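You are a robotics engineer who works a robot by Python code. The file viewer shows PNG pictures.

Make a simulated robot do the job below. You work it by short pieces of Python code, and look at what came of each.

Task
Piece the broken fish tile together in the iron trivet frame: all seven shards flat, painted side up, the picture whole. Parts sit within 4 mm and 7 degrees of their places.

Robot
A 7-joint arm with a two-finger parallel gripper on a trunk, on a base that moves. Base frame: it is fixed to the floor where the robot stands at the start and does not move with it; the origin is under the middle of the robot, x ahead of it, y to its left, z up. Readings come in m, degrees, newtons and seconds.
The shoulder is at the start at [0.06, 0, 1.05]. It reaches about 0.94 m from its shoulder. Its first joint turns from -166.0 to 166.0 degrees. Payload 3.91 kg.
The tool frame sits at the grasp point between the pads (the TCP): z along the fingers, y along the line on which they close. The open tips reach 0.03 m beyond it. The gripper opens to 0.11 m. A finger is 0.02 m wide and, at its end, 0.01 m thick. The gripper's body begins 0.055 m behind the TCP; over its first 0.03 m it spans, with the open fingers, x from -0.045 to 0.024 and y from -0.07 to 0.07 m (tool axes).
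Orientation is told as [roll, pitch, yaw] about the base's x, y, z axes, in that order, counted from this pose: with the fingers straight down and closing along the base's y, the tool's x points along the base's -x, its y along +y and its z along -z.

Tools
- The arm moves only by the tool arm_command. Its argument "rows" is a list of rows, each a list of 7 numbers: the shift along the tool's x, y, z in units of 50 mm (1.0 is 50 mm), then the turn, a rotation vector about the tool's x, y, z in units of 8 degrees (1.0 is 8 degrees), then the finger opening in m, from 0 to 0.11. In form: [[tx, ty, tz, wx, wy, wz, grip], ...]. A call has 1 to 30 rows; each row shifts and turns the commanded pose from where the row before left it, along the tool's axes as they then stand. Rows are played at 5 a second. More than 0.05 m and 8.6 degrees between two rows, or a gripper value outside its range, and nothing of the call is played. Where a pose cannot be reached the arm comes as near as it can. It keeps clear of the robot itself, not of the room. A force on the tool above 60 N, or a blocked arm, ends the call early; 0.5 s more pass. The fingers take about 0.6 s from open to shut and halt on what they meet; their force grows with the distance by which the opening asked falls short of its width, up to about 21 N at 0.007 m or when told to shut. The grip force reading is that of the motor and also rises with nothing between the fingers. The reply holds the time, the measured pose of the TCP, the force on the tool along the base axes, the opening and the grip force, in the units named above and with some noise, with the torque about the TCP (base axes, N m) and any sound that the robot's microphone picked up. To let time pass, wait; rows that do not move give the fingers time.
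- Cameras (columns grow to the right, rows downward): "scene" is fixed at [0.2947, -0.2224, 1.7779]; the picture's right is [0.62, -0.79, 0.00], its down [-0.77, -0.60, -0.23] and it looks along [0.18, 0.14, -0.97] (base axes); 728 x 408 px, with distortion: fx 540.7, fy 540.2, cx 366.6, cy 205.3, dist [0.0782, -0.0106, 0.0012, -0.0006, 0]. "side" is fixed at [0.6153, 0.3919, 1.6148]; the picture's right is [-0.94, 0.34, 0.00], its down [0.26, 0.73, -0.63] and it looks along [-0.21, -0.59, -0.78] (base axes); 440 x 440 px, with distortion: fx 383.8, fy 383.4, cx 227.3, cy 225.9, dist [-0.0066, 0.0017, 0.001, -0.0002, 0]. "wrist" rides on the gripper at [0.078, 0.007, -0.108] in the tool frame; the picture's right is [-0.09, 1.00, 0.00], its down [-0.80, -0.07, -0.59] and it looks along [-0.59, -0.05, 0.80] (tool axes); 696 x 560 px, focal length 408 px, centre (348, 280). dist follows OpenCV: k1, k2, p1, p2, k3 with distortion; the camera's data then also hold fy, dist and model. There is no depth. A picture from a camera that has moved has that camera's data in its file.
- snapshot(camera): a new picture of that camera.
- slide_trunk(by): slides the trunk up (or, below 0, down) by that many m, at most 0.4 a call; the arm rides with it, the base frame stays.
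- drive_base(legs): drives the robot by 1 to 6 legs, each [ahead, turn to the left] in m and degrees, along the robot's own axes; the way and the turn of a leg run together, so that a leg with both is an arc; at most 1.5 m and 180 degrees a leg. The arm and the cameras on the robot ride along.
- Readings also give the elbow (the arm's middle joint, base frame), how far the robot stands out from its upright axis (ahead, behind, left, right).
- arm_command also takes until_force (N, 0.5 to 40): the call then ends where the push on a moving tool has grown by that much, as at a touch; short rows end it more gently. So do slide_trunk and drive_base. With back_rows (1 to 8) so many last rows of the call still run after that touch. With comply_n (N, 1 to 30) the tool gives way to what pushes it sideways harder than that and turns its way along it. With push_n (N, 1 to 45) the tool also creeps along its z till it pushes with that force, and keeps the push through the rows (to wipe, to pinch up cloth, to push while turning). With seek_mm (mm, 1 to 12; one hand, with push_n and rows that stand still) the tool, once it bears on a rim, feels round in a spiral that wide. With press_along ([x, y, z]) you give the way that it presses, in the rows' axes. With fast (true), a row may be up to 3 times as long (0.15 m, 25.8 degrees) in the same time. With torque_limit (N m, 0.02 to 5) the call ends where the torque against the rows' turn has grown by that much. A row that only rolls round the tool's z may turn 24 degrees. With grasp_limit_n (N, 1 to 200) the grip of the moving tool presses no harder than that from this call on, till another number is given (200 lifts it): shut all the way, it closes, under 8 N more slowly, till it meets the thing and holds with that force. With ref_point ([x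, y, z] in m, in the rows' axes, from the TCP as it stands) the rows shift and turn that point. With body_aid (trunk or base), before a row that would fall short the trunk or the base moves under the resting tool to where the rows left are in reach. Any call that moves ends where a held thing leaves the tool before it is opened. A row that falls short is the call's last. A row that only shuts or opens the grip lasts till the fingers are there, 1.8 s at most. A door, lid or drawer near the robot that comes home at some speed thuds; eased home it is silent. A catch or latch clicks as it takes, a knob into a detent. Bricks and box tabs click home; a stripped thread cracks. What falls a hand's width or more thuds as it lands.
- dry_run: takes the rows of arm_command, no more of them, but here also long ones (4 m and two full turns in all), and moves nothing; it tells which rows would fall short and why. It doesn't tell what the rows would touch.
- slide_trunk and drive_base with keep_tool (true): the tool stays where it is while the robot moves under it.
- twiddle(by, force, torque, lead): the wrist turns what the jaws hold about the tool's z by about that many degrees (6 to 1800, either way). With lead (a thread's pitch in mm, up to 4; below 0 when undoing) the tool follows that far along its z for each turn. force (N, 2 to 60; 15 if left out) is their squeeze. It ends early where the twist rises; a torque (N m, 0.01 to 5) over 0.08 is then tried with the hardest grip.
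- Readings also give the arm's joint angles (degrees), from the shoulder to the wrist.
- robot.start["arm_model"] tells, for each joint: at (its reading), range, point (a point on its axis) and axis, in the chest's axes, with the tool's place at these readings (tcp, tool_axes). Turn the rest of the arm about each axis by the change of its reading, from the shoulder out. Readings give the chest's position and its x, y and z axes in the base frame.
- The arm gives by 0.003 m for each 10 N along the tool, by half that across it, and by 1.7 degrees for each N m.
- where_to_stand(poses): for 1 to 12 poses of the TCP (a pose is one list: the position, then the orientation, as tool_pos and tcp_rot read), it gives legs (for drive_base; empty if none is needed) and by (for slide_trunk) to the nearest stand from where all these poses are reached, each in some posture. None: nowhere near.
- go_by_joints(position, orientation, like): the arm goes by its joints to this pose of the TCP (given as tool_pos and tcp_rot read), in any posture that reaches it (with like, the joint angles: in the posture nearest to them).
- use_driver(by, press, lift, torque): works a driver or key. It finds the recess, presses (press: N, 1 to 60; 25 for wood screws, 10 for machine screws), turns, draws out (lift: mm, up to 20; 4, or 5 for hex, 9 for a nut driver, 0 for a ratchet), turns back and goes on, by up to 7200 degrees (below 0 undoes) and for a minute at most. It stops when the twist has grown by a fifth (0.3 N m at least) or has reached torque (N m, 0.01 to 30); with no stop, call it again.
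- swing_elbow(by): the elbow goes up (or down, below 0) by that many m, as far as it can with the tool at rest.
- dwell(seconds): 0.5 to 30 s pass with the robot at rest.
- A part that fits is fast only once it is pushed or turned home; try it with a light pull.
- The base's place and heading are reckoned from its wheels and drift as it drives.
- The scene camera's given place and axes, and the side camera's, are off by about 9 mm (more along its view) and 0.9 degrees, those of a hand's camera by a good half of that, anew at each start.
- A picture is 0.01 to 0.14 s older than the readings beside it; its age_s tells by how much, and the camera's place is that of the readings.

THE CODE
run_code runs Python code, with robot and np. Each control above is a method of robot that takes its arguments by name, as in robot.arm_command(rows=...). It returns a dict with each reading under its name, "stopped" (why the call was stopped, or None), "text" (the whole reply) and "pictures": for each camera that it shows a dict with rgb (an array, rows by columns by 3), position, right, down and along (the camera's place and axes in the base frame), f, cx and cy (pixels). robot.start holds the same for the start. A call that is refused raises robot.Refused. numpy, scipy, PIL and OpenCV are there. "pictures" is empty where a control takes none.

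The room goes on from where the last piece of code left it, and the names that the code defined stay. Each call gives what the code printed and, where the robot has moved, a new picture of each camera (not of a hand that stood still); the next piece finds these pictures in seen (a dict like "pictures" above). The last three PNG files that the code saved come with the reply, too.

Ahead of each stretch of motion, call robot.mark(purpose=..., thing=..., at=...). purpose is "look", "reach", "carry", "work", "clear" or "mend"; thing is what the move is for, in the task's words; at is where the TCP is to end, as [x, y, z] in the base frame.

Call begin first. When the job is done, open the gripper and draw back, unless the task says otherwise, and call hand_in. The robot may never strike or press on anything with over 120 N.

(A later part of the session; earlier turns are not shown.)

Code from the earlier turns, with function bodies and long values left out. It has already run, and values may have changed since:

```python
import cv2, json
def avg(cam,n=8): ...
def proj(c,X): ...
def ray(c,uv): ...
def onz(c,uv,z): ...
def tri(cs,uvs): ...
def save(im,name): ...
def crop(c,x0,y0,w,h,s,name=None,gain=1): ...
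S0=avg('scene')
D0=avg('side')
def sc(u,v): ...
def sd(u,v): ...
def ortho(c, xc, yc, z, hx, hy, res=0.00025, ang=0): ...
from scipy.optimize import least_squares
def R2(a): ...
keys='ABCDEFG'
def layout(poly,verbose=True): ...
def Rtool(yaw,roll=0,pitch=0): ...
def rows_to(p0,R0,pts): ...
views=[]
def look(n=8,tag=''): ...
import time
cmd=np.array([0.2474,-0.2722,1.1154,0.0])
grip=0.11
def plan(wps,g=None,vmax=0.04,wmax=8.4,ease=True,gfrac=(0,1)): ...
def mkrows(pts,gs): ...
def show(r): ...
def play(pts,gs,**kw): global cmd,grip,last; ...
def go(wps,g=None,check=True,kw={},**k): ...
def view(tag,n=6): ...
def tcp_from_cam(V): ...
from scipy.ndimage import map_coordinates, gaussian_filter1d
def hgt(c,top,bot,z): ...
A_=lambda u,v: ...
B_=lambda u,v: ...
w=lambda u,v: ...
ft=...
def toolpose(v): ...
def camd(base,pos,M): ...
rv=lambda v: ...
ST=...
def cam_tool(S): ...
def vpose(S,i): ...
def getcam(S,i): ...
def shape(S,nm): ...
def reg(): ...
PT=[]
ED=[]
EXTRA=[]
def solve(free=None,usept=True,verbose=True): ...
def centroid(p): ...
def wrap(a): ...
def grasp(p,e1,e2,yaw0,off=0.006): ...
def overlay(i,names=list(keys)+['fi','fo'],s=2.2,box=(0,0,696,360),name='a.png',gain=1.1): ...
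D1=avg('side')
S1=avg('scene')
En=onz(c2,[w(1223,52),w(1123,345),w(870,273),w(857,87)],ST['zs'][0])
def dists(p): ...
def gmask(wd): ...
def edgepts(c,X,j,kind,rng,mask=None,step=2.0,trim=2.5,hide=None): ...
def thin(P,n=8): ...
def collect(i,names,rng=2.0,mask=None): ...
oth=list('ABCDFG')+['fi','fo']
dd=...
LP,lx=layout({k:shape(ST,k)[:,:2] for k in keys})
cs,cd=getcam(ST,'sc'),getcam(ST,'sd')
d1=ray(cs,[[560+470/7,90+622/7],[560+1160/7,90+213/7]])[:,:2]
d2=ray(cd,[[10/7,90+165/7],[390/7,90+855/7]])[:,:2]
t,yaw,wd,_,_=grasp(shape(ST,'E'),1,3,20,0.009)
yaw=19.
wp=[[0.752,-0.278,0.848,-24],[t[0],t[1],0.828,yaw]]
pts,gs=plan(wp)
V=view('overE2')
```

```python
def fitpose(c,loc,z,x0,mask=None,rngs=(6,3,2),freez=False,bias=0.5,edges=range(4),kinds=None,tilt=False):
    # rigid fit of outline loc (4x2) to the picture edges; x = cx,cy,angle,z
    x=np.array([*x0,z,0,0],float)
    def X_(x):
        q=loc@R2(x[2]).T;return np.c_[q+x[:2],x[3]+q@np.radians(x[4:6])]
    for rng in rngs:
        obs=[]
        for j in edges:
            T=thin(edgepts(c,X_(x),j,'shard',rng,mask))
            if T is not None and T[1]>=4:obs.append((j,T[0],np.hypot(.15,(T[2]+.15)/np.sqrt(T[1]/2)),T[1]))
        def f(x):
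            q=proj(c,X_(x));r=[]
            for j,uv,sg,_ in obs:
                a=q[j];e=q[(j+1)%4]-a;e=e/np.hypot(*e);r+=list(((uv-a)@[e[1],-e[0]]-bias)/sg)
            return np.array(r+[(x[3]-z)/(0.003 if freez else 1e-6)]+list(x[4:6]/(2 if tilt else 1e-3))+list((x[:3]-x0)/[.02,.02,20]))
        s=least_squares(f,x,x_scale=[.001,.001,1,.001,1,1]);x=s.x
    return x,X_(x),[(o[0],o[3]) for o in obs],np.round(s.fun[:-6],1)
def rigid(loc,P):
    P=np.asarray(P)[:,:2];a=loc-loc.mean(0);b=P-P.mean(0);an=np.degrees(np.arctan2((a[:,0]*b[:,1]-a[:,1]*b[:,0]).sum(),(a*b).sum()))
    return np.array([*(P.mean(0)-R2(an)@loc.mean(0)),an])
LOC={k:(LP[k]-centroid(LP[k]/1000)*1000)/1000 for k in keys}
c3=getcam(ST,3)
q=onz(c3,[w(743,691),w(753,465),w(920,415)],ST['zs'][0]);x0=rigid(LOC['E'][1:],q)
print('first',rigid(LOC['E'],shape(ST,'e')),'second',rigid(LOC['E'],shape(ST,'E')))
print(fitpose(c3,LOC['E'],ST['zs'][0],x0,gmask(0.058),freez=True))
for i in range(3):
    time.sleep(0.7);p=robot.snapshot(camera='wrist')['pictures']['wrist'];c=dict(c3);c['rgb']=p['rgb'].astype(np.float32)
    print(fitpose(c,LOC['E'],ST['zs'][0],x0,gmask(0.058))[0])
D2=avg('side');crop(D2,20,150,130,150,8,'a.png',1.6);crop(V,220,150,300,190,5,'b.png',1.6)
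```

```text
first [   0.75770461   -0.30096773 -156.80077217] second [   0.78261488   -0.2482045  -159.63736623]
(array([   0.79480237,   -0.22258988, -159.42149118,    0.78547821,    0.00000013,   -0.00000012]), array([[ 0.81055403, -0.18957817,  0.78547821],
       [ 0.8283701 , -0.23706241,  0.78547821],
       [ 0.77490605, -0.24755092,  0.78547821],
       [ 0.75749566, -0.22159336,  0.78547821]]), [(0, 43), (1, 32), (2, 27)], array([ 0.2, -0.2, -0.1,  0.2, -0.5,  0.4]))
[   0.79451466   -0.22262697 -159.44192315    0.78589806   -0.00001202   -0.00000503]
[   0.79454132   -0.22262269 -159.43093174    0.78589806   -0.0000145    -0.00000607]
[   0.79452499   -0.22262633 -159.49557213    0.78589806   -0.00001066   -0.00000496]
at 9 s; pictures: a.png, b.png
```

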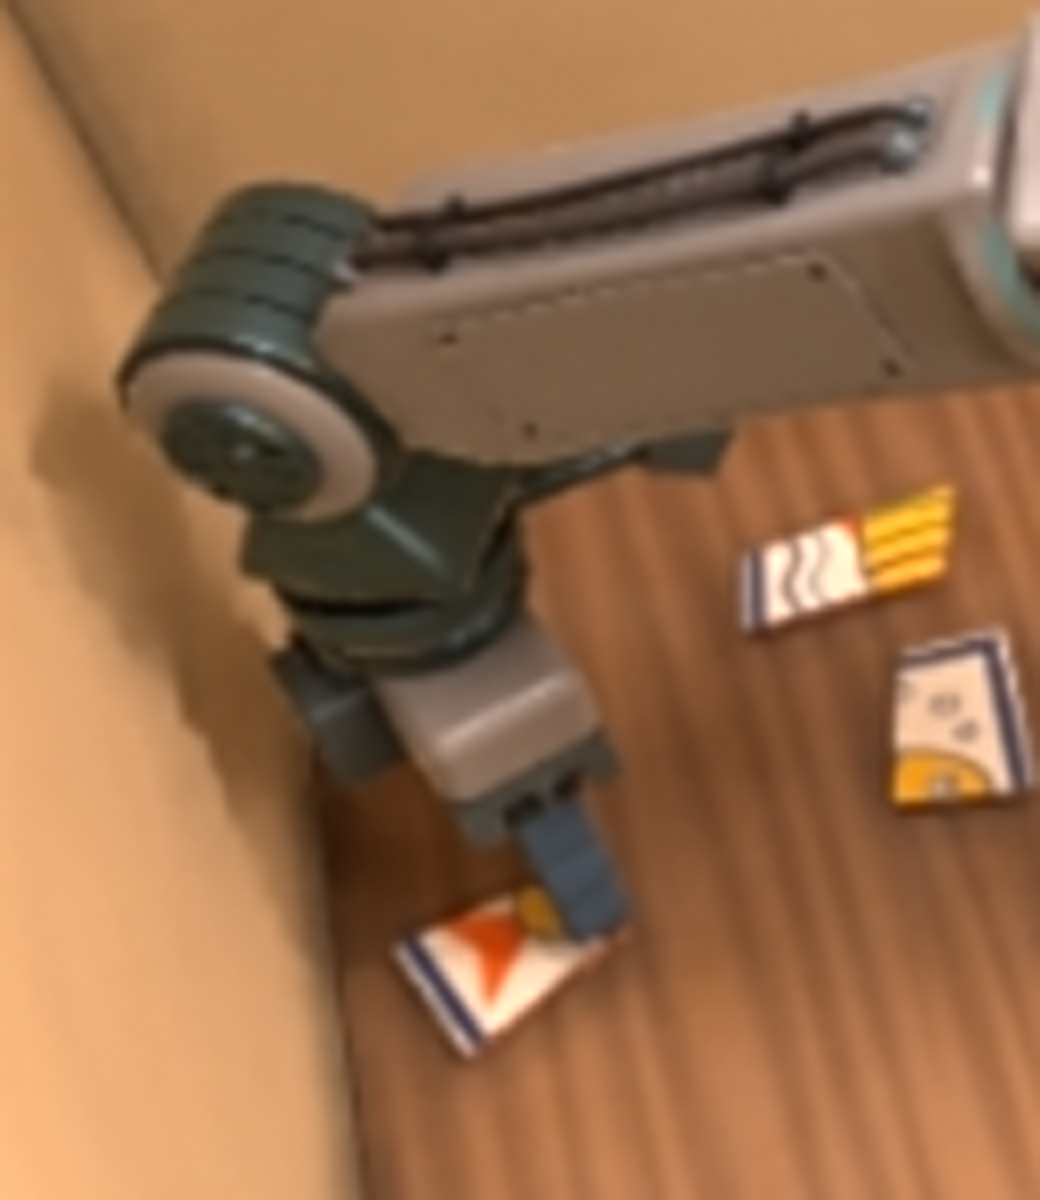

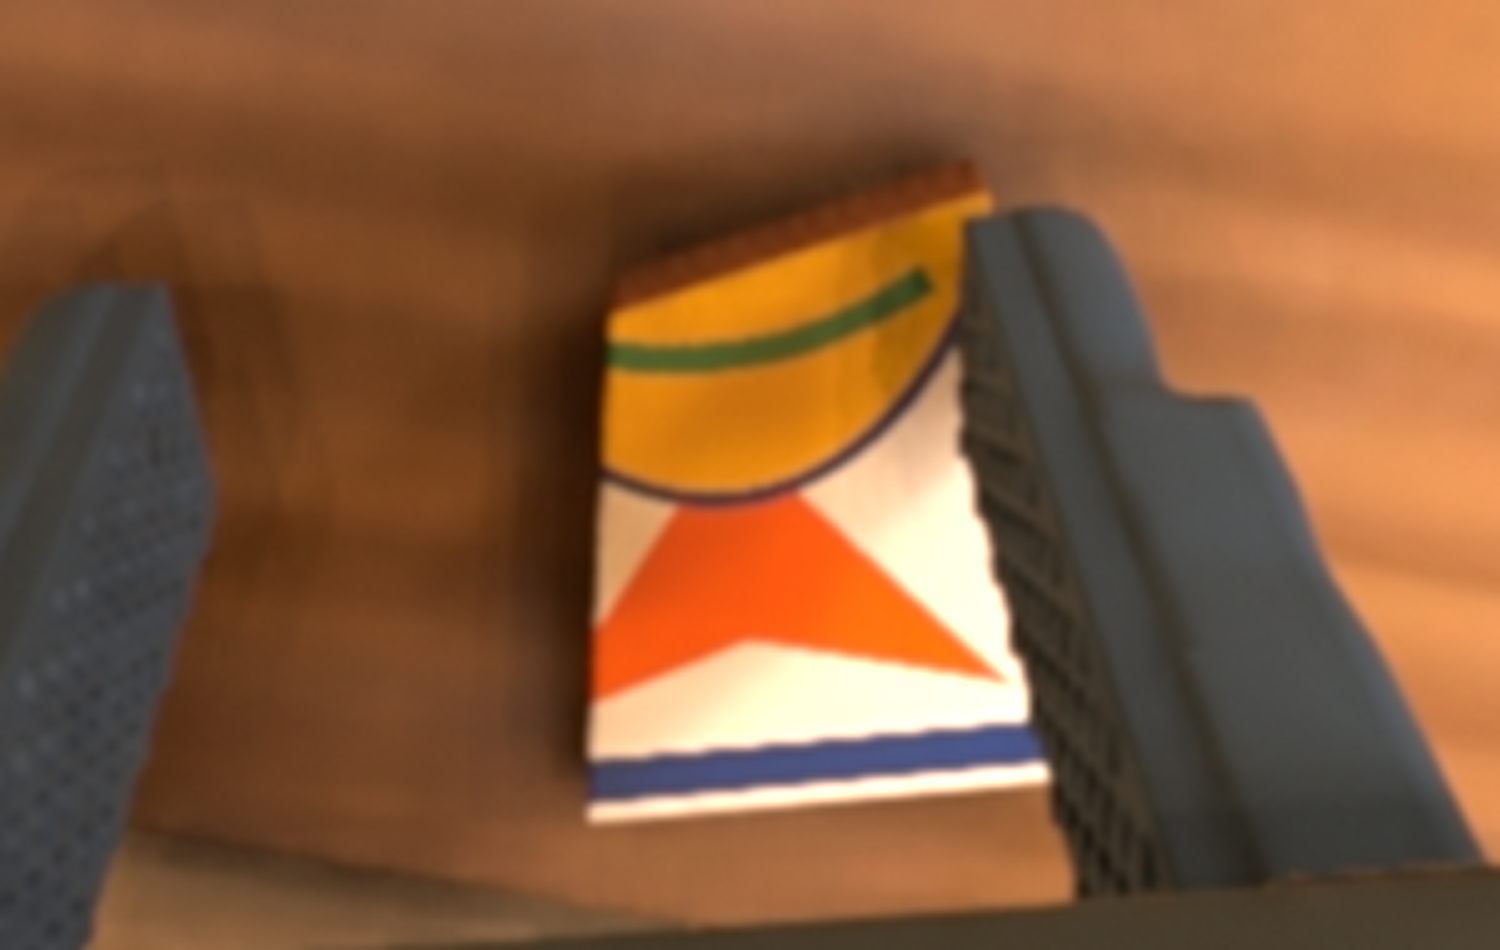

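```python
cd2=dict(getcam(ST,'sd'));cd2['rgb']=D2['rgb'];cd0=getcam(ST,'sd')
def drawbox(c,p,R,box,x0,y0,w_,h_,s):
    im=np.clip(crop(c,x0,y0,w_,h_,s,gain=1.7),0,255).astype(np.uint8).copy()
    for (xa,xb,ya,yb,za,zb),col in box:
        P=np.array([[x,y,z] for x in(xa,xb) for y in(ya,yb) for z in(za,zb)]);q=(proj(c,P@R.T+p)-[x0,y0]+.5)*s-.5
        for a in range(8):
            for b in(1,2,4):
                if not a&b:cv2.line(im,tuple(np.int32(q[a])),tuple(np.int32(q[a|b])),col,1,cv2.LINE_AA)
    return im
box=[((-.024,.024,-.07,.07,-.055,-.10),(0,255,0)),((-.05,-.024,-.018,.018,-.075,-.11),(255,0,0))]
a=drawbox(cd2,*vpose(ST,3),box,25,175,90,100,8)
b=drawbox(cd0,np.array([0.2064,-0.2722,1.1154]),Rtool(0),box,270,20,90,100,8)
save(np.hstack([a,b]),'a.png')
# wall: table back edge at the shard
print(onz(c3,[[0,272],[150,300],[330,331]],0.78))
```

```text
[[ 0.8454899  -0.39365734  0.78      ]
 [ 0.84636098 -0.32689412  0.78      ]
 [ 0.84571058 -0.23686583  0.78      ]]
at 9 s; pictures: a.png
```

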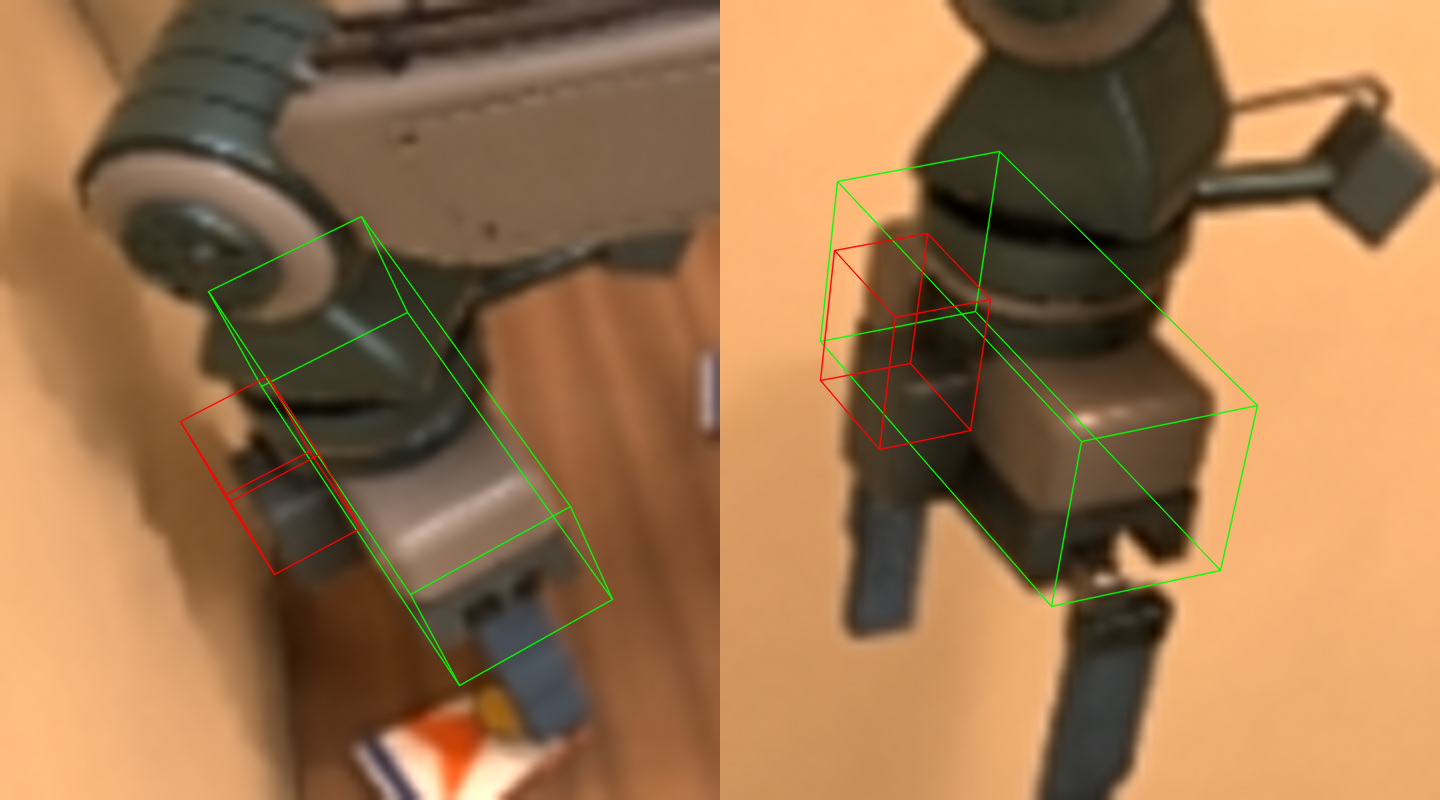

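```python
xE,XE,_,_=fitpose(c3,LOC['E'],ST['zs'][0],x0,gmask(0.058))
t,yaw,wd,_,ext=grasp(XE,1,3,20,0.010);print(t,yaw,wd,ext)
robot.mark(purpose='reach',thing='tail shard of the fish tile',at=[t[0],t[1],0.8125])
go([[t[0]+0.0007,t[1]-0.0008,0.824,19.5]],vmax=0.015)
V=view('overE3');reg();c4=getcam(ST,4)
print(fitpose(c4,LOC['E'],ST['zs'][0],xE[:3],gmask(0.058),freez=True))
crop(V,200,110,300,230,5,'b.png',1.6)
```

```text
[ 0.78529581 -0.2264837 ] 21.054404741386833 0.04142072303989624 [[np.float64(-36.1), np.float64(17.5)], [np.float64(-36.6), np.float64(24.4)]]
t 9.6 pos [0.7856, -0.2272, 0.823] rot [-0.2, -0.1, 19.4] cmd [ 0.786  -0.2273  0.824  19.5   ] F [-0.4, -0.5, -0.2] w 0.0581 0.0 stop None j [13.6, 76.4, -17.6, 33.4, 17.9, 71.5, -43.0]
  > joints allow a turn about the tool's z of: [220.0, -140.0]
(array([   0.7946773 ,   -0.22220939, -159.44251962,    0.78559931,   -0.00000613,   -0.0000061 ]), array([[ 0.81044107, -0.18920347,  0.78559931],
       [ 0.82823971, -0.23669424,  0.78559931],
       [ 0.77477182, -0.24716313,  0.78559932],
       [ 0.75737095, -0.22119918,  0.78559932]]), [(0, 55), (1, 38), (2, 41), (3, 48)], array([-0.9, -0.1,  1.1,  0.5, -0.9, -0.3,  1. ,  0.2]))
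at 10 s; pictures: scene, wrist, side, b.png
```

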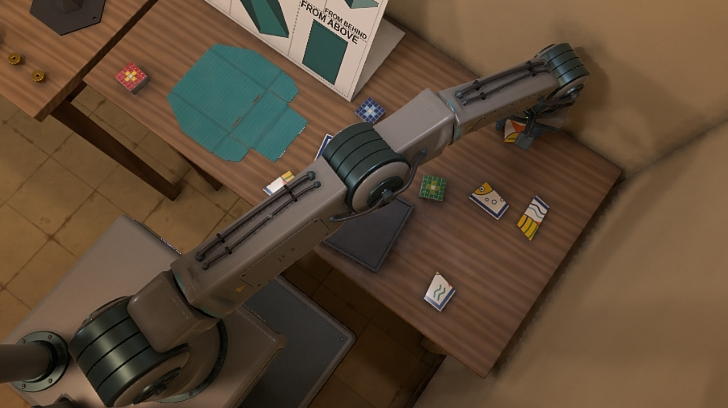

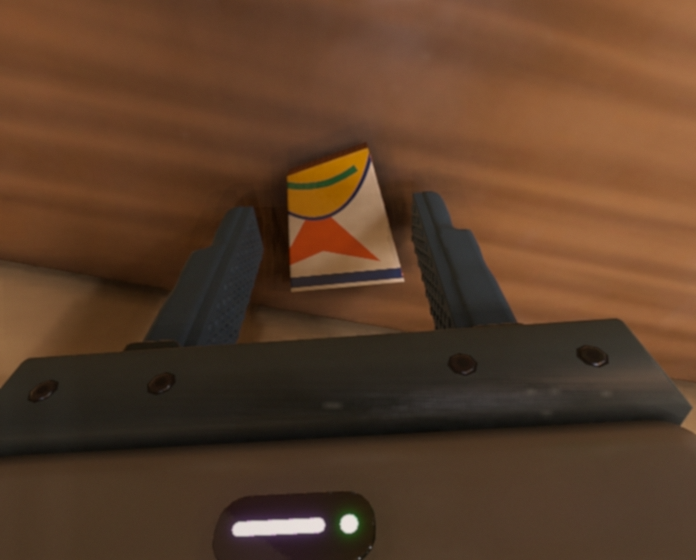

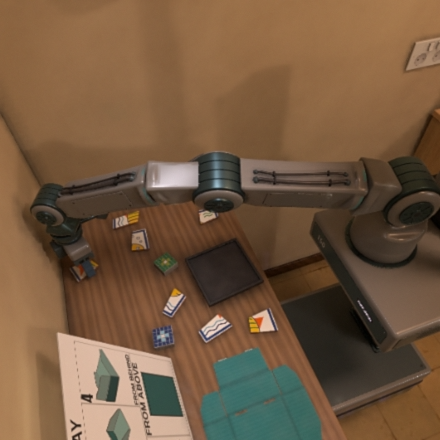

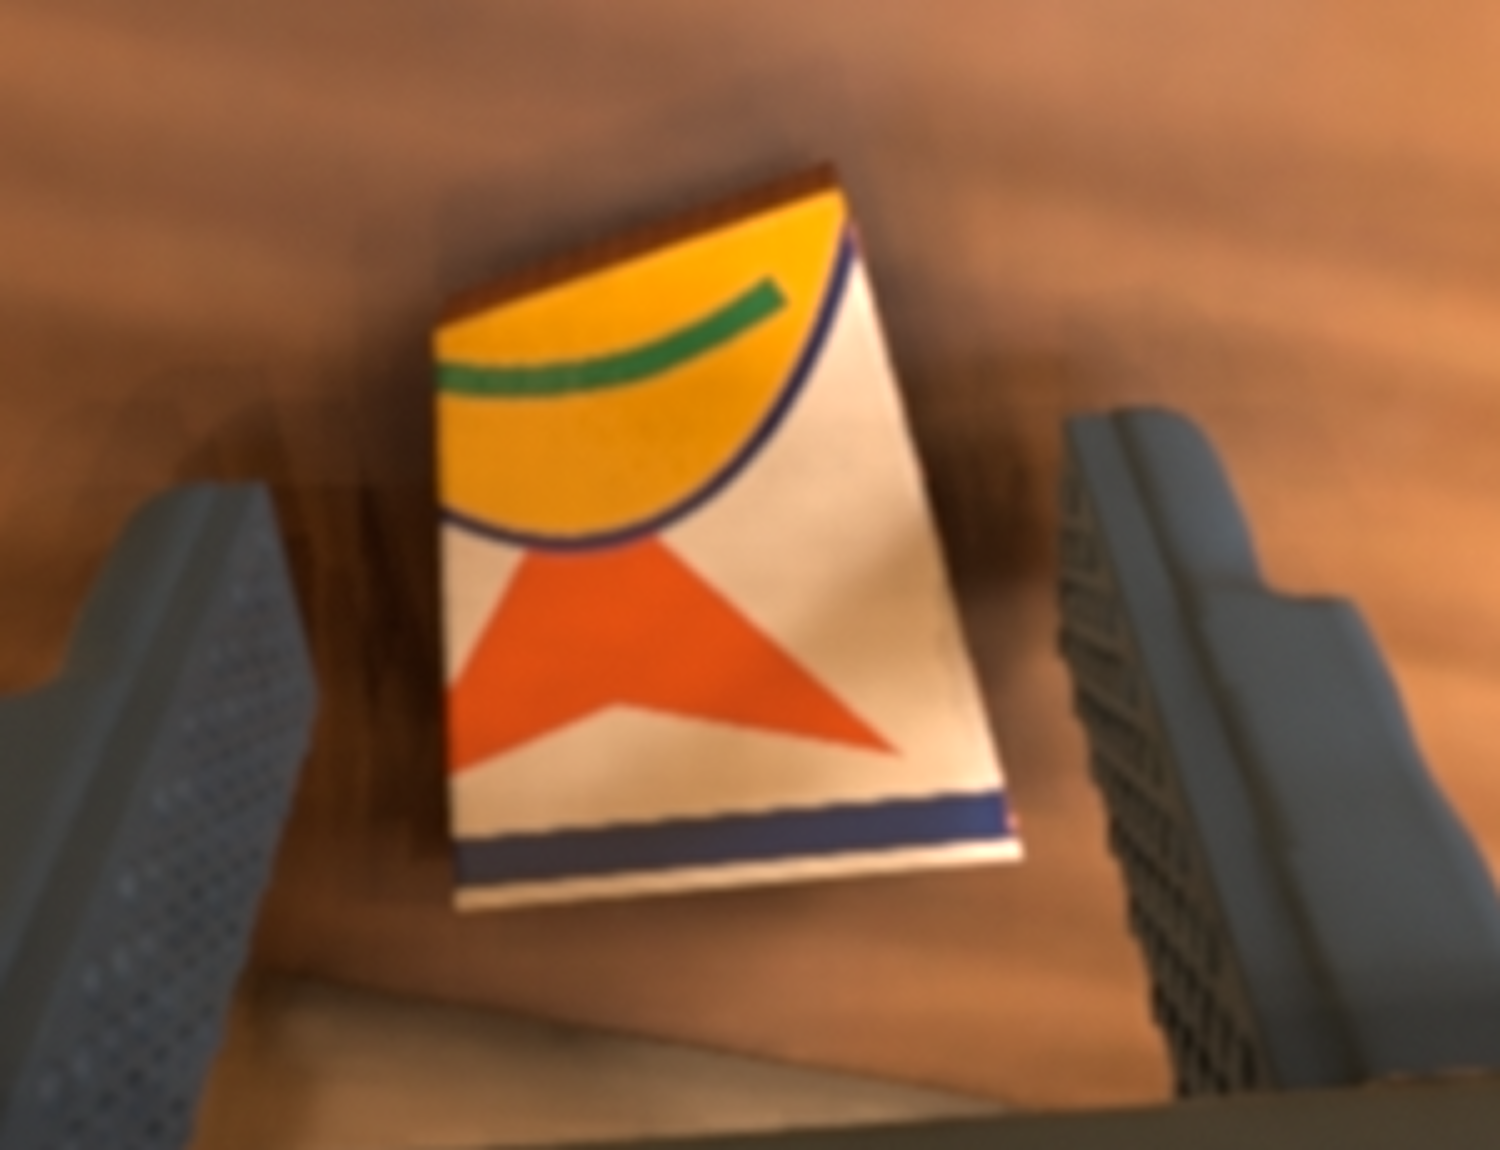

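```python
for i in(3,4):
    c=getcam(ST,i);x,X,_,_=fitpose(c,LOC['E'],ST['zs'][0],xE[:3],gmask(0.058),freez=True)
    hs=np.arange(-0.003,0.0121,0.0005);pr=[]
    for h in hs:
        P=X[2]+np.outer(np.linspace(.15,.85,30),X[3]-X[2])-[0,0,h];uv=proj(c,P)
        pr.append([map_coordinates(c['rgb'][...,ch],[uv[:,1],uv[:,0]],order=3).mean() for ch in range(3)])
    print(np.c_[hs*1000,np.round(pr)].T)
```

```text
[[ -3.   -2.5  -2.   -1.5  -1.   -0.5   0.    0.5   1.    1.5   2.    2.5   3.    3.5   4.    4.5   5.    5.5   6.    6.5   7.    7.5   8.    8.5   9.    9.5  10.   10.5  11.   11.5  12. ]
 [136.  135.  135.  133.  129.  123.  113.  102.   90.   81.   75.   72.   71.   70.   68.   67.   65.   64.   61.   58.   54.   50.   47.   45.   44.   44.   45.   46.   47.   48.   49. ]
 [ 81.   81.   81.   80.   77.   72.   65.   55.   46.   39.   35.   34.   33.   33.   32.   32.   31.   31.   30.   29.   28.   26.   25.   25.   25.   25.   26.   27.   28.   28.   29. ]
 [  8.    8.    9.   11.   13.   15.   15.   14.   12.   10.   10.   11.   12.   13.   13.   13.   13.   13.   13.   13.   12.   12.   11.   11.   12.   13.   13.   14.   14.   15.   15. ]]
[[ -3.   -2.5  -2.   -1.5  -1.   -0.5   0.    0.5   1.    1.5   2.    2.5   3.    3.5   4.    4.5   5.    5.5   6.    6.5   7.    7.5   8.    8.5   9.    9.5  10.   10.5  11.   11.5  12. ]
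 [163.  163.  163.  159.  153.  143.  129.  114.   99.   86.   77.   71.   69.   67.   65.   64.   62.   61.   59.   58.   57.   56.   56.   55.   55.   56.   56.   57.   58.   60.   61. ]
 [102.  103.  103.  101.   96.   89.   78.   66.   53.   43.   36.   33.   32.   31.   31.   30.   30.   30.   30.   31.   32.   33.   34.   35.   36.   37.   38.   39.   40.   41.   42. ]
 [  5.    7.   11.   14.   16.   16.   15.   11.    8.    6.    5.    7.    8.   10.   11.   12.   13.   14.   15.   17.   19.   21.   22.   24.   25.   26.   27.   28.   29.   30.   31. ]]
at 10 s; pictures: none, as the robot has not moved
```

```python
def descend_close(p,lim=10,n=3):
    p=np.array(p,float);fr={3:[.5,.85,1],4:[.35,.7,.92,1]}[n]
    pts=[cmd+(p-cmd)*np.array([min(1,f*1.6)]*2+[f,min(1,f*1.6)]) for f in fr]+[p];gs=[grip]*n+[0.0]
    return play(pts,gs,grasp_limit_n=lim)
descend_close([0.7858,-0.2268,0.8124,20.3])
V=view('gripE');reg();c5=getcam(ST,5)
print(fitpose(c5,LOC['E'],ST['zs'][0],xE[:3],gmask(V['w']),freez=True,tilt=True))
crop(V,200,110,300,230,5,'b.png',1.6)
```

```text
t 11.6 pos [0.7857, -0.2274, 0.8116] rot [-0.2, 0.0, 20.2] cmd [ 0.7858 -0.2268  0.8124 20.3   ] F [0.1, 0.7, 0.7] w 0.041 10.2 stop None j [13.7, 77.8, -17.3, 32.4, 17.7, 71.1, -43.5]
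  > joints allow a turn about the tool's z of: [220.0, -130.0]
(array([   0.79515226,   -0.22324755, -159.53385394,    0.78617198,   -0.11716415,   -0.45775652]), array([[ 0.81096863, -0.1902668 ,  0.78587614],
       [ 0.82869154, -0.23778588,  0.78621954],
       [ 0.77520703, -0.24816953,  0.78641187],
       [ 0.75784757, -0.22217787,  0.78623971]]), [(0, 55), (1, 12), (2, 44), (3, 24)], array([ 0. , -0.1,  0.2, -0.2, -0.1,  0.1, -0.5,  0.6]))
at 12 s; pictures: scene, wrist, side, b.png
```

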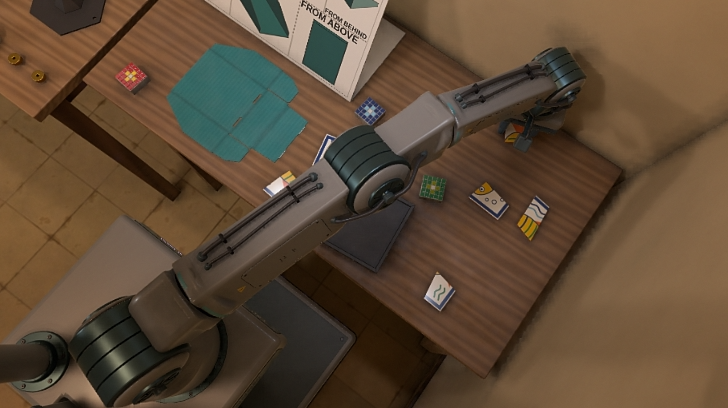

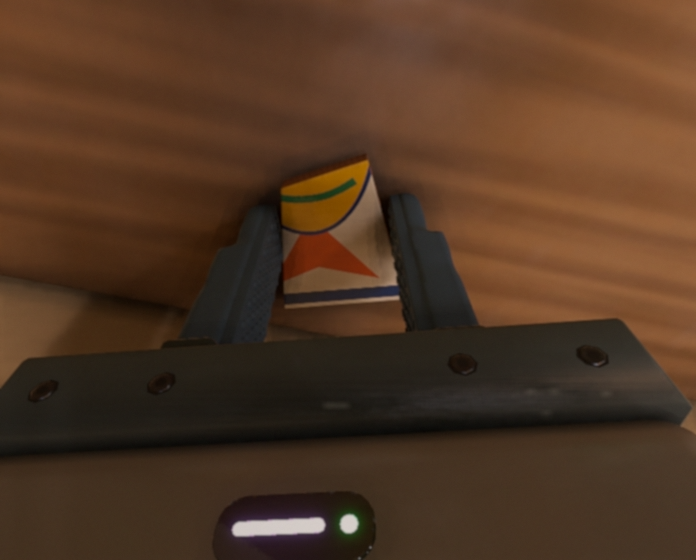

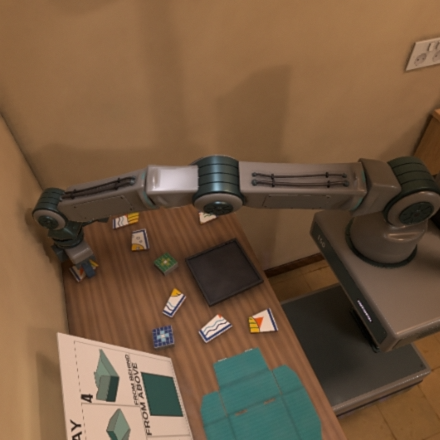

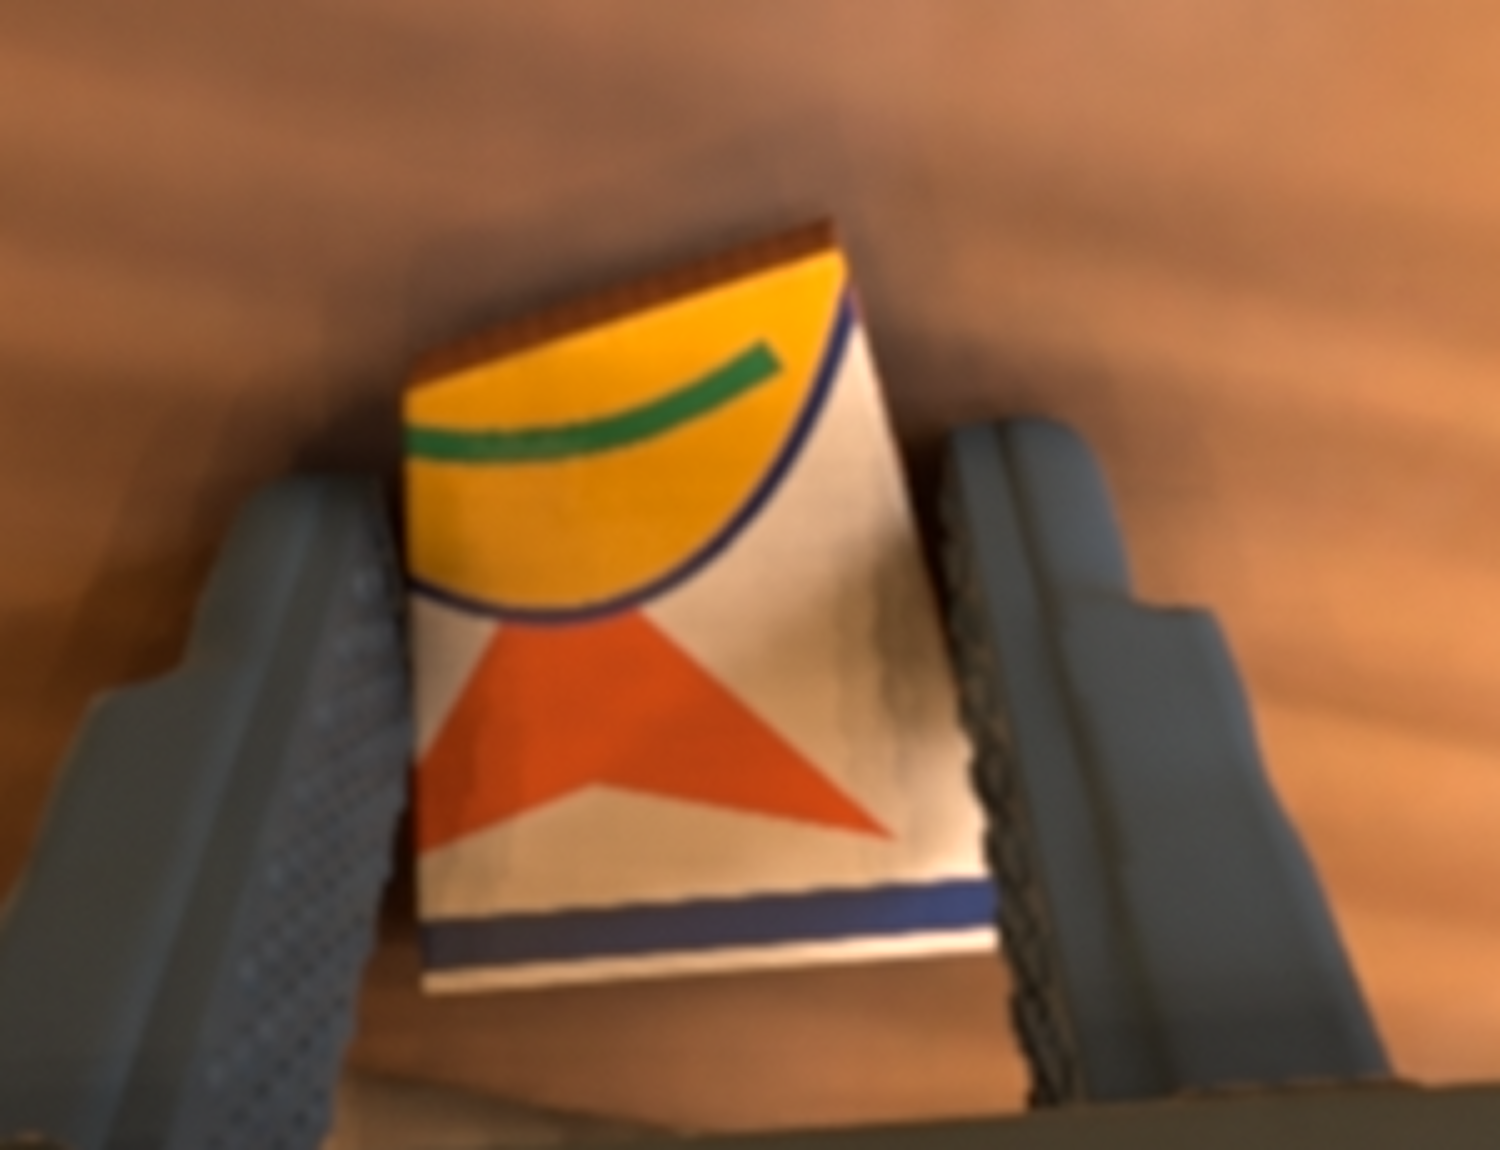

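```python
SPREAD=dict(G=(-1.15,1.15),A=(0,1.15),D=(1.15,1.15),E=(-1.15,0),B=(-1.15,-1.15),F=(0.1,-1.0),C=(1.15,-1.15))
def target(k):
    th=np.degrees(ST['fr'][2])-90;c=centroid(LP[k]/1000)+np.array(SPREAD[k])/1000
    return np.array([*(ST['fr'][:2]+R2(th)@c),th])
def tcp_for(xs,tp,yaw,xt):
    d=wrap(xt[2]-xs[2]);return xt[:2]+R2(d)@(tp[:2]-xs[:2]),yaw+d
def yawof(R): return np.degrees(np.arctan2(-R[1,0],-R[0,0]))
xs,Xs,_,_=fitpose(c5,LOC['E'],ST['zs'][0],xE[:3],gmask(V['w']),freez=True)
p,R=vpose(ST,5);HX=(Xs-p)@R;print('in hand',HX)
t,yw=tcp_for(xs,p,yawof(R),target('E'));print(target('E'),t,yw)
robot.mark(purpose='carry',thing='tail shard of the fish tile',at=[t[0],t[1],0.826])
go([[0.779,-0.225,0.830,20.3],[0.73,-0.205,0.858,30],[t[0]+0.03,t[1]-0.015,0.852,yw-6],[t[0],t[1],0.837,yw]])
V=view('hoverE');reg();overlay(6,['fi','fo','A','B'],gain=1.5)
```

```text
in hand [[-0.03611341  0.02543968  0.02549101]
 [-0.03643838 -0.02527548  0.02567056]
 [ 0.01735907 -0.01665896  0.02561933]
 [ 0.02473607  0.01371348  0.02550904]]
[  0.44826679  -0.05876997 -82.48185533] [ 0.44931041 -0.06865897] 97.1385734835061
t 14.4 pos [0.4472, -0.0691, 0.8372] rot [-0.2, 0.1, 97.3] cmd [ 0.4493 -0.0687  0.837  97.1386] F [0.3, 0.2, -1.2] w 0.041 10.5 stop None j [10.5, 28.8, -0.9, 134.2, 1.5, 16.7, -110.0]
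  > joints allow a turn about the tool's z of: [350.0, -130.0]
at 14 s; pictures: scene, wrist, side, a.png
```

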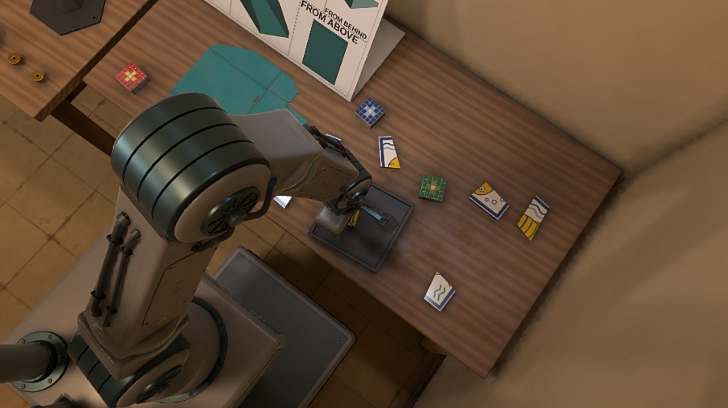

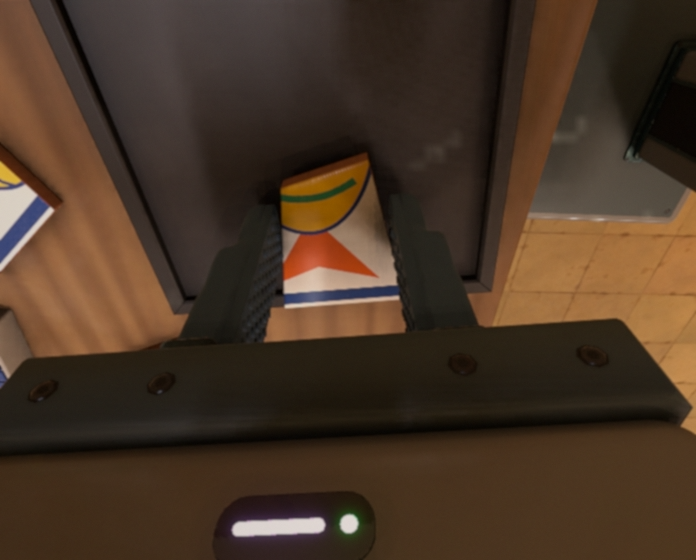

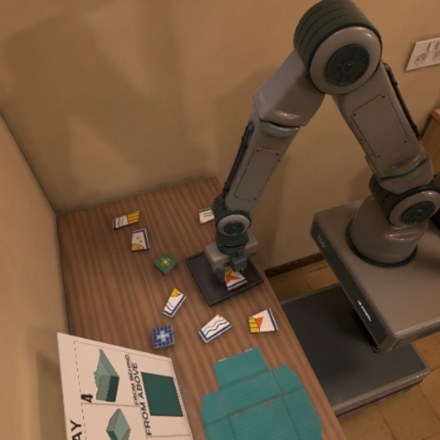

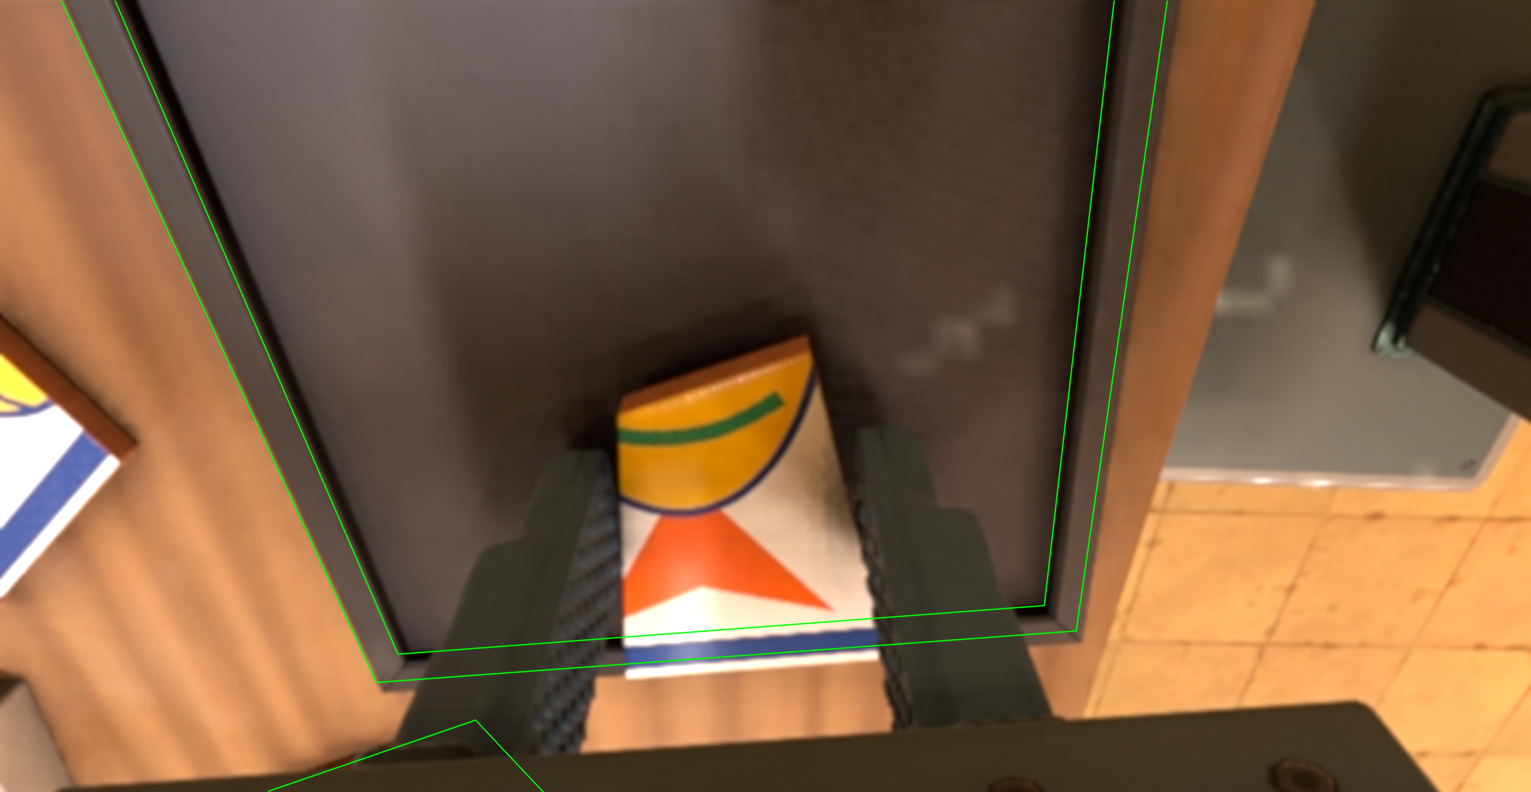

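```python
a=crop(V,120,210,110,120,7,gain=2.6);b=crop(V,430,200,110,120,7,gain=2.6)
a2=crop(V,10,0,110,60,7,gain=2.6);b2=crop(V,460,0,110,60,7,gain=2.6)
save(np.vstack([np.hstack([a2,b2]),np.hstack([a,b])]),'a.png')
c=getcam(ST,6);X=shape(ST,'fi');m=gmask(0.041)
import matplotlib;matplotlib.use('Agg');import matplotlib.pyplot as plt
def rimprof(c,mask,name='b.png'):
    X=shape(ST,'fi');fig,ax=plt.subplots(2,2,figsize=(14,9));ds=np.arange(-0.008,0.0141,0.0001)
    for j in range(4):
        e=X[(j+1)%4]-X[j];o=(X[j]+X[(j+1)%4])/2-X.mean(0);o/=np.linalg.norm(o)
        for lo,hi in[(.02,.25),(.25,.5),(.5,.75),(.75,.98)]:
            P=X[j]+np.outer(np.linspace(lo,hi,60),e);Q=(P[:,None]+ds[None,:,None]*o).reshape(-1,3);uv=proj(c,Q).reshape(60,-1,2)
            ok=((uv[...,0]>1)&(uv[...,0]<694)&(uv[...,1]>1)&(uv[...,1]<558)).all(1);uv=uv[ok]
            if len(uv):uv=uv[~mask[np.int32(uv[...,1]),np.int32(uv[...,0])].any(1)]
            if len(uv)<3:continue
            ax.flat[j].plot(ds*1000,map_coordinates(c['rgb'].mean(2),[uv[...,1],uv[...,0]],order=3).mean(0),label=str(lo))
        ax.flat[j].set_title('edge %d'%j);ax.flat[j].grid();ax.flat[j].legend()
    fig.tight_layout();fig.savefig(name,dpi=90);plt.close(fig)
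rimprof(c,m)
```

```text
Traceback (most recent call last):
  File "code25", line 6, in <module>
    import matplotlib;matplotlib.use('Agg');import matplotlib.pyplot as plt
    ^^^^^^^^^^^^^^^^^
ModuleNotFoundError: No module named 'matplotlib'
at 14 s; pictures: a.png
```

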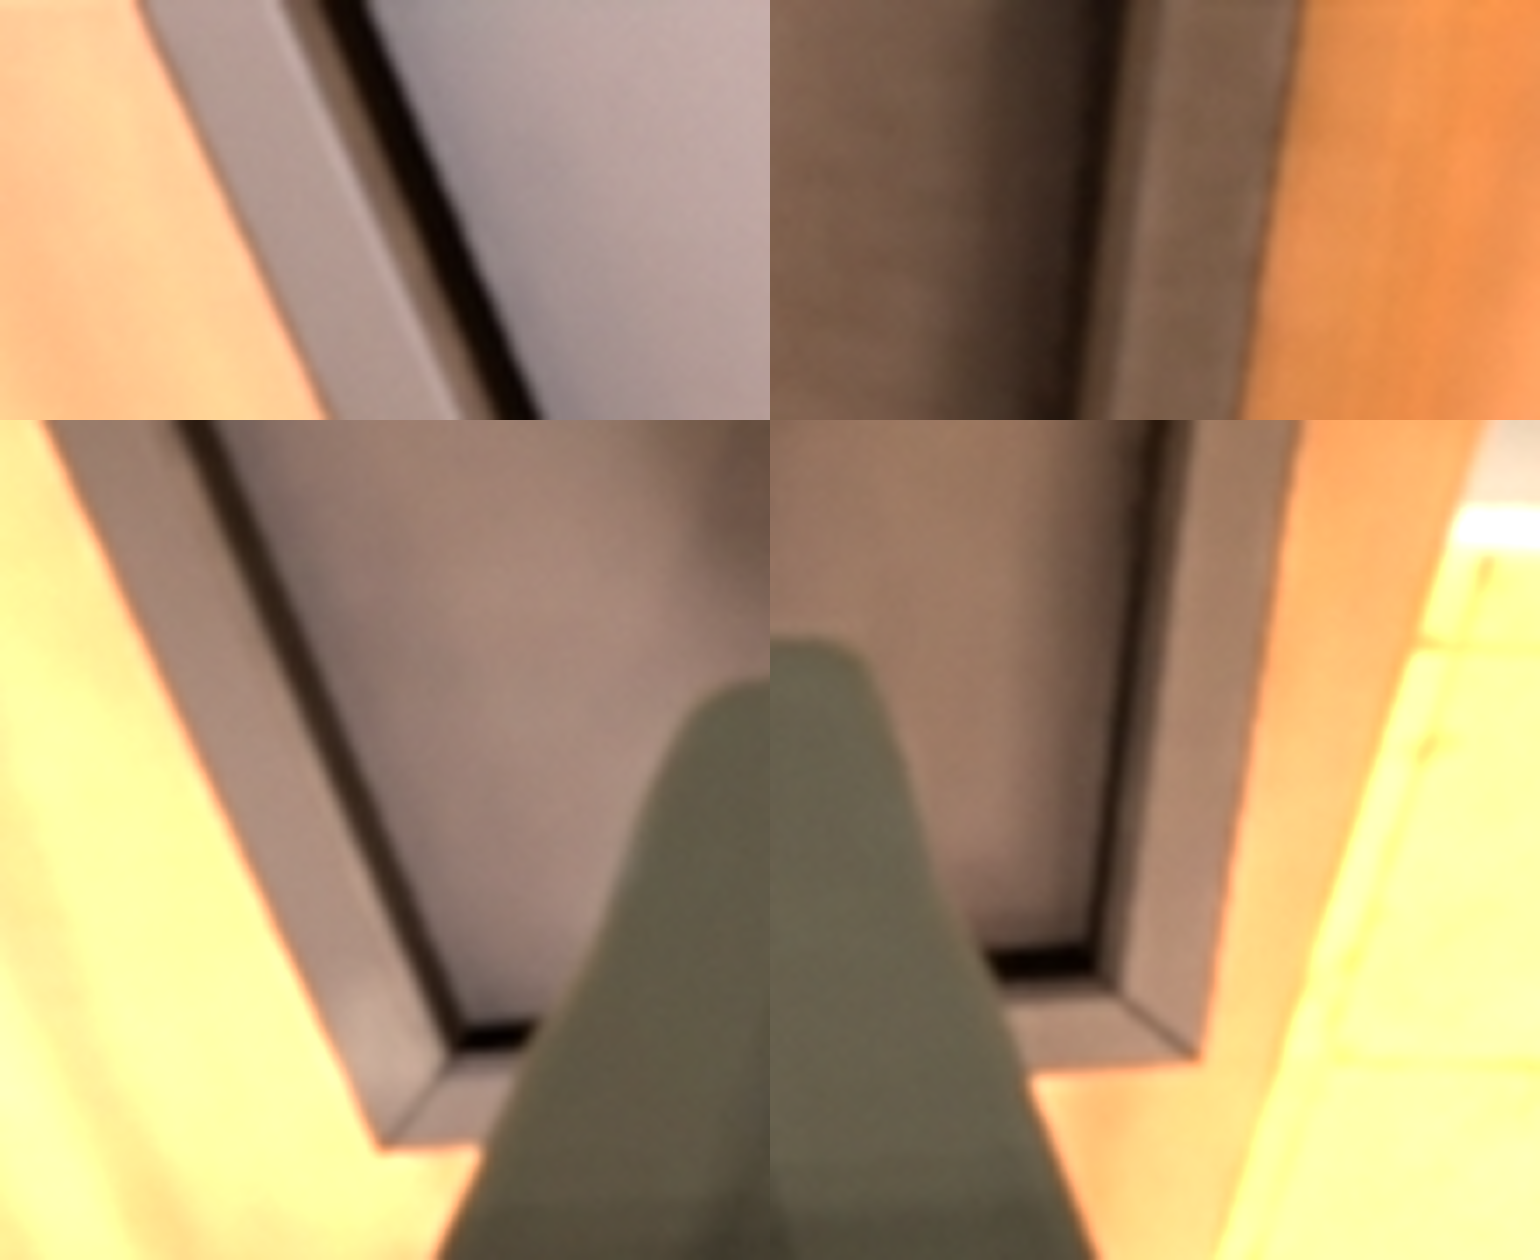

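```python
VP=np.array([.0012]*3+[.003]*3)
def solve(free=None,usept=False,verbose=True):
    used={e[0] for e in ED}|{p[0] for p in PT}
    names=[n for n in ST if (free is None or n in free) and not(n[0]=='v' and int(n[1:]) not in used)];sz=[len(ST[n]) for n in names];off=np.r_[0,np.cumsum(sz)]
    def un(x):
        S=dict(ST)
        for n,a,b in zip(names,off,off[1:]):S[n]=x[a:b]
        return S
    def f(x,det=False):
        S=un(x);r=[];C={};SH={};PR={}
        def pr(i,nm):
            if (i,nm) not in PR:
                if i not in C:C[i]=getcam(S,i)
                if nm not in SH:SH[nm]=shape(S,nm)
                PR[i,nm]=proj(C[i],SH[nm])
            return PR[i,nm]
        for i,nm,j,uv in PT: r.append((pr(i,nm)[j]-uv)/(0.7 if usept else 3))
        dd=[]
        for i,nm,j,uv,sg in ED:
            q=pr(i,nm);a=q[j];e=q[(j+1)%4]-a;e=e/np.hypot(*e);d=(uv-a)@np.array([e[1],-e[0]])
            if nm[0]!='f': d=d-S['bias'][{'sc':0,'sd':1}.get(i,2)]
            r.append(d/sg);dd.append(d)
        if det:return dd
        r.append(S['wc']/([.004]*3+[.007]*3));r.append(S['bias']/0.3)
        for n in('sc','sd'):r.append(S[n]/([.009]*3+[.012]*3))
        for n in names:
            if n[0]=='v':r.append(S[n]/VP)
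        a,z=S['fg'];r.append((proj(cam_tool(S),[[a,-.055,z],[-a,-.055,z],[a,.055,z],[-a,.055,z]])-ft).ravel()/0.4);r.append([(z-.03)/.001])
        for g in EXTRA:r.append(g(S))
        return np.concatenate(r)
    x0=np.concatenate([ST[n] for n in names])
    s=least_squares(f,x0,loss='soft_l1',f_scale=2,x_scale='jac',max_nfev=30)
    ST.update(un(s.x));cov=np.linalg.pinv(s.jac.T@s.jac,rcond=1e-14);sdv=np.sqrt(np.diag(cov))
    if verbose:
        print('cost',s.cost,len(s.fun))
        for n,a,b in zip(names,off,off[1:]):
            if n[0]!='p':print(n,np.round(ST[n]*1000,2),'+-',np.round(sdv[a:b]*1000,2))
    return f(s.x,True)
ST['pH']=XE[:,:2].ravel().copy()
EXTRA.append(lambda S:(dists(S['pH'])-dists(S['pE']))/0.0001)
ED[:]=[e for e in ED if e[1]!='fi']
ED+=collect(3,['H'],3)+collect(4,['H'],3)
PT[:]=[p for p in PT if p[1]!='fi']
EXTRA.append(lambda S:np.array([(S['fr'][4]-S['fr'][3]-0.0072)/0.0001]))
base=list(ED)
for rng in(6,2):
    ED[:]=base+collect(6,['fo'],rng)+(collect(6,['B'],rng+2))
    dd=solve(verbose=rng==2)
print([(e[0],e[1],e[2],np.round(d,1).tolist()) for e,d in zip(ED,dd) if np.abs(d).max()>0.6 or e[0]==6])
LP,lx=layout({k:shape(ST,k)[:,:2] for k in keys})
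overlay(6,['fi','fo','A','B'],gain=1.5)
```

```text
cost 19.97963215466305 429
wc [-4.08  3.19  1.3  -8.22 -4.22 -0.71] +- [0.32 0.44 0.99 2.26 2.13 1.64]
sc [ -2.33  -5.84  10.36  -4.42  -7.13 -14.81] +- [4.75 5.1  2.77 4.93 4.76 2.26]
sd [ 2.13  1.48 -2.97  4.74 -8.14  5.82] +- [4.17 3.07 3.52 3.51 4.09 2.56]
zs [786.14] +- [1.35]
zf [798.04] +- [1.36]
fr [460.94 -97.15 132.34  66.62  73.82] +- [0.73 0.81 2.56 0.27 0.25]
fg [ 9.15 30.  ] +- [0.09 0.96]
bias [ 95.95 204.2  543.41] +- [61.53 63.3  89.57]
v0 [ 0.11  0.3   0.32 -0.98  0.32 -0.28] +- [0.97 0.94 0.92 2.31 2.17 1.69]
v1 [-0.61 -0.23 -0.56  0.34  0.47 -0.84] +- [0.76 0.73 0.66 2.17 2.32 1.75]
v2 [-0.36  0.18  0.35  0.31  0.39  1.65] +- [1.02 0.83 0.65 2.66 2.73 2.43]
v3 [ 0.03  0.2   0.38  0.19 -0.22  0.18] +- [0.86 0.86 0.74 2.85 2.89 2.61]
v4 [-0.03 -0.2   0.44  0.73 -0.68 -0.17] +- [0.86 0.86 0.66 2.84 2.84 2.62]
v6 [ 0.9  -0.18 -1.16  0.07  0.33  1.08] +- [0.76 0.79 0.77 2.47 2.87 2.27]
[(6, 'fo', 0, [0.0, -0.0]), (6, 'fo', 2, [0.1, -0.1]), (6, 'fo', 3, [-0.1, 0.2])]
[-0.2  0.3  0.1 -0.2 -0.1  0.1 -0.3 -0.2  0.2  0.4  0.5  0.4 -0.  -0.3 -0.2 -0.2  0.1  0.3 -0.3 -0.2 -0.2 -0.   0.1 -0.2  0.1 -0.2  0.   0.   0.3  0.2 -0.   0.3 -0.1  0.2  0.1  0.5  0.3 -0.2  0.6
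  0.4  0.1  0.2  0.   0.3 -0.2 -0.3 -0.   0.2 -0.1] 64.90821808339246
at 14 s; pictures: a.png
```

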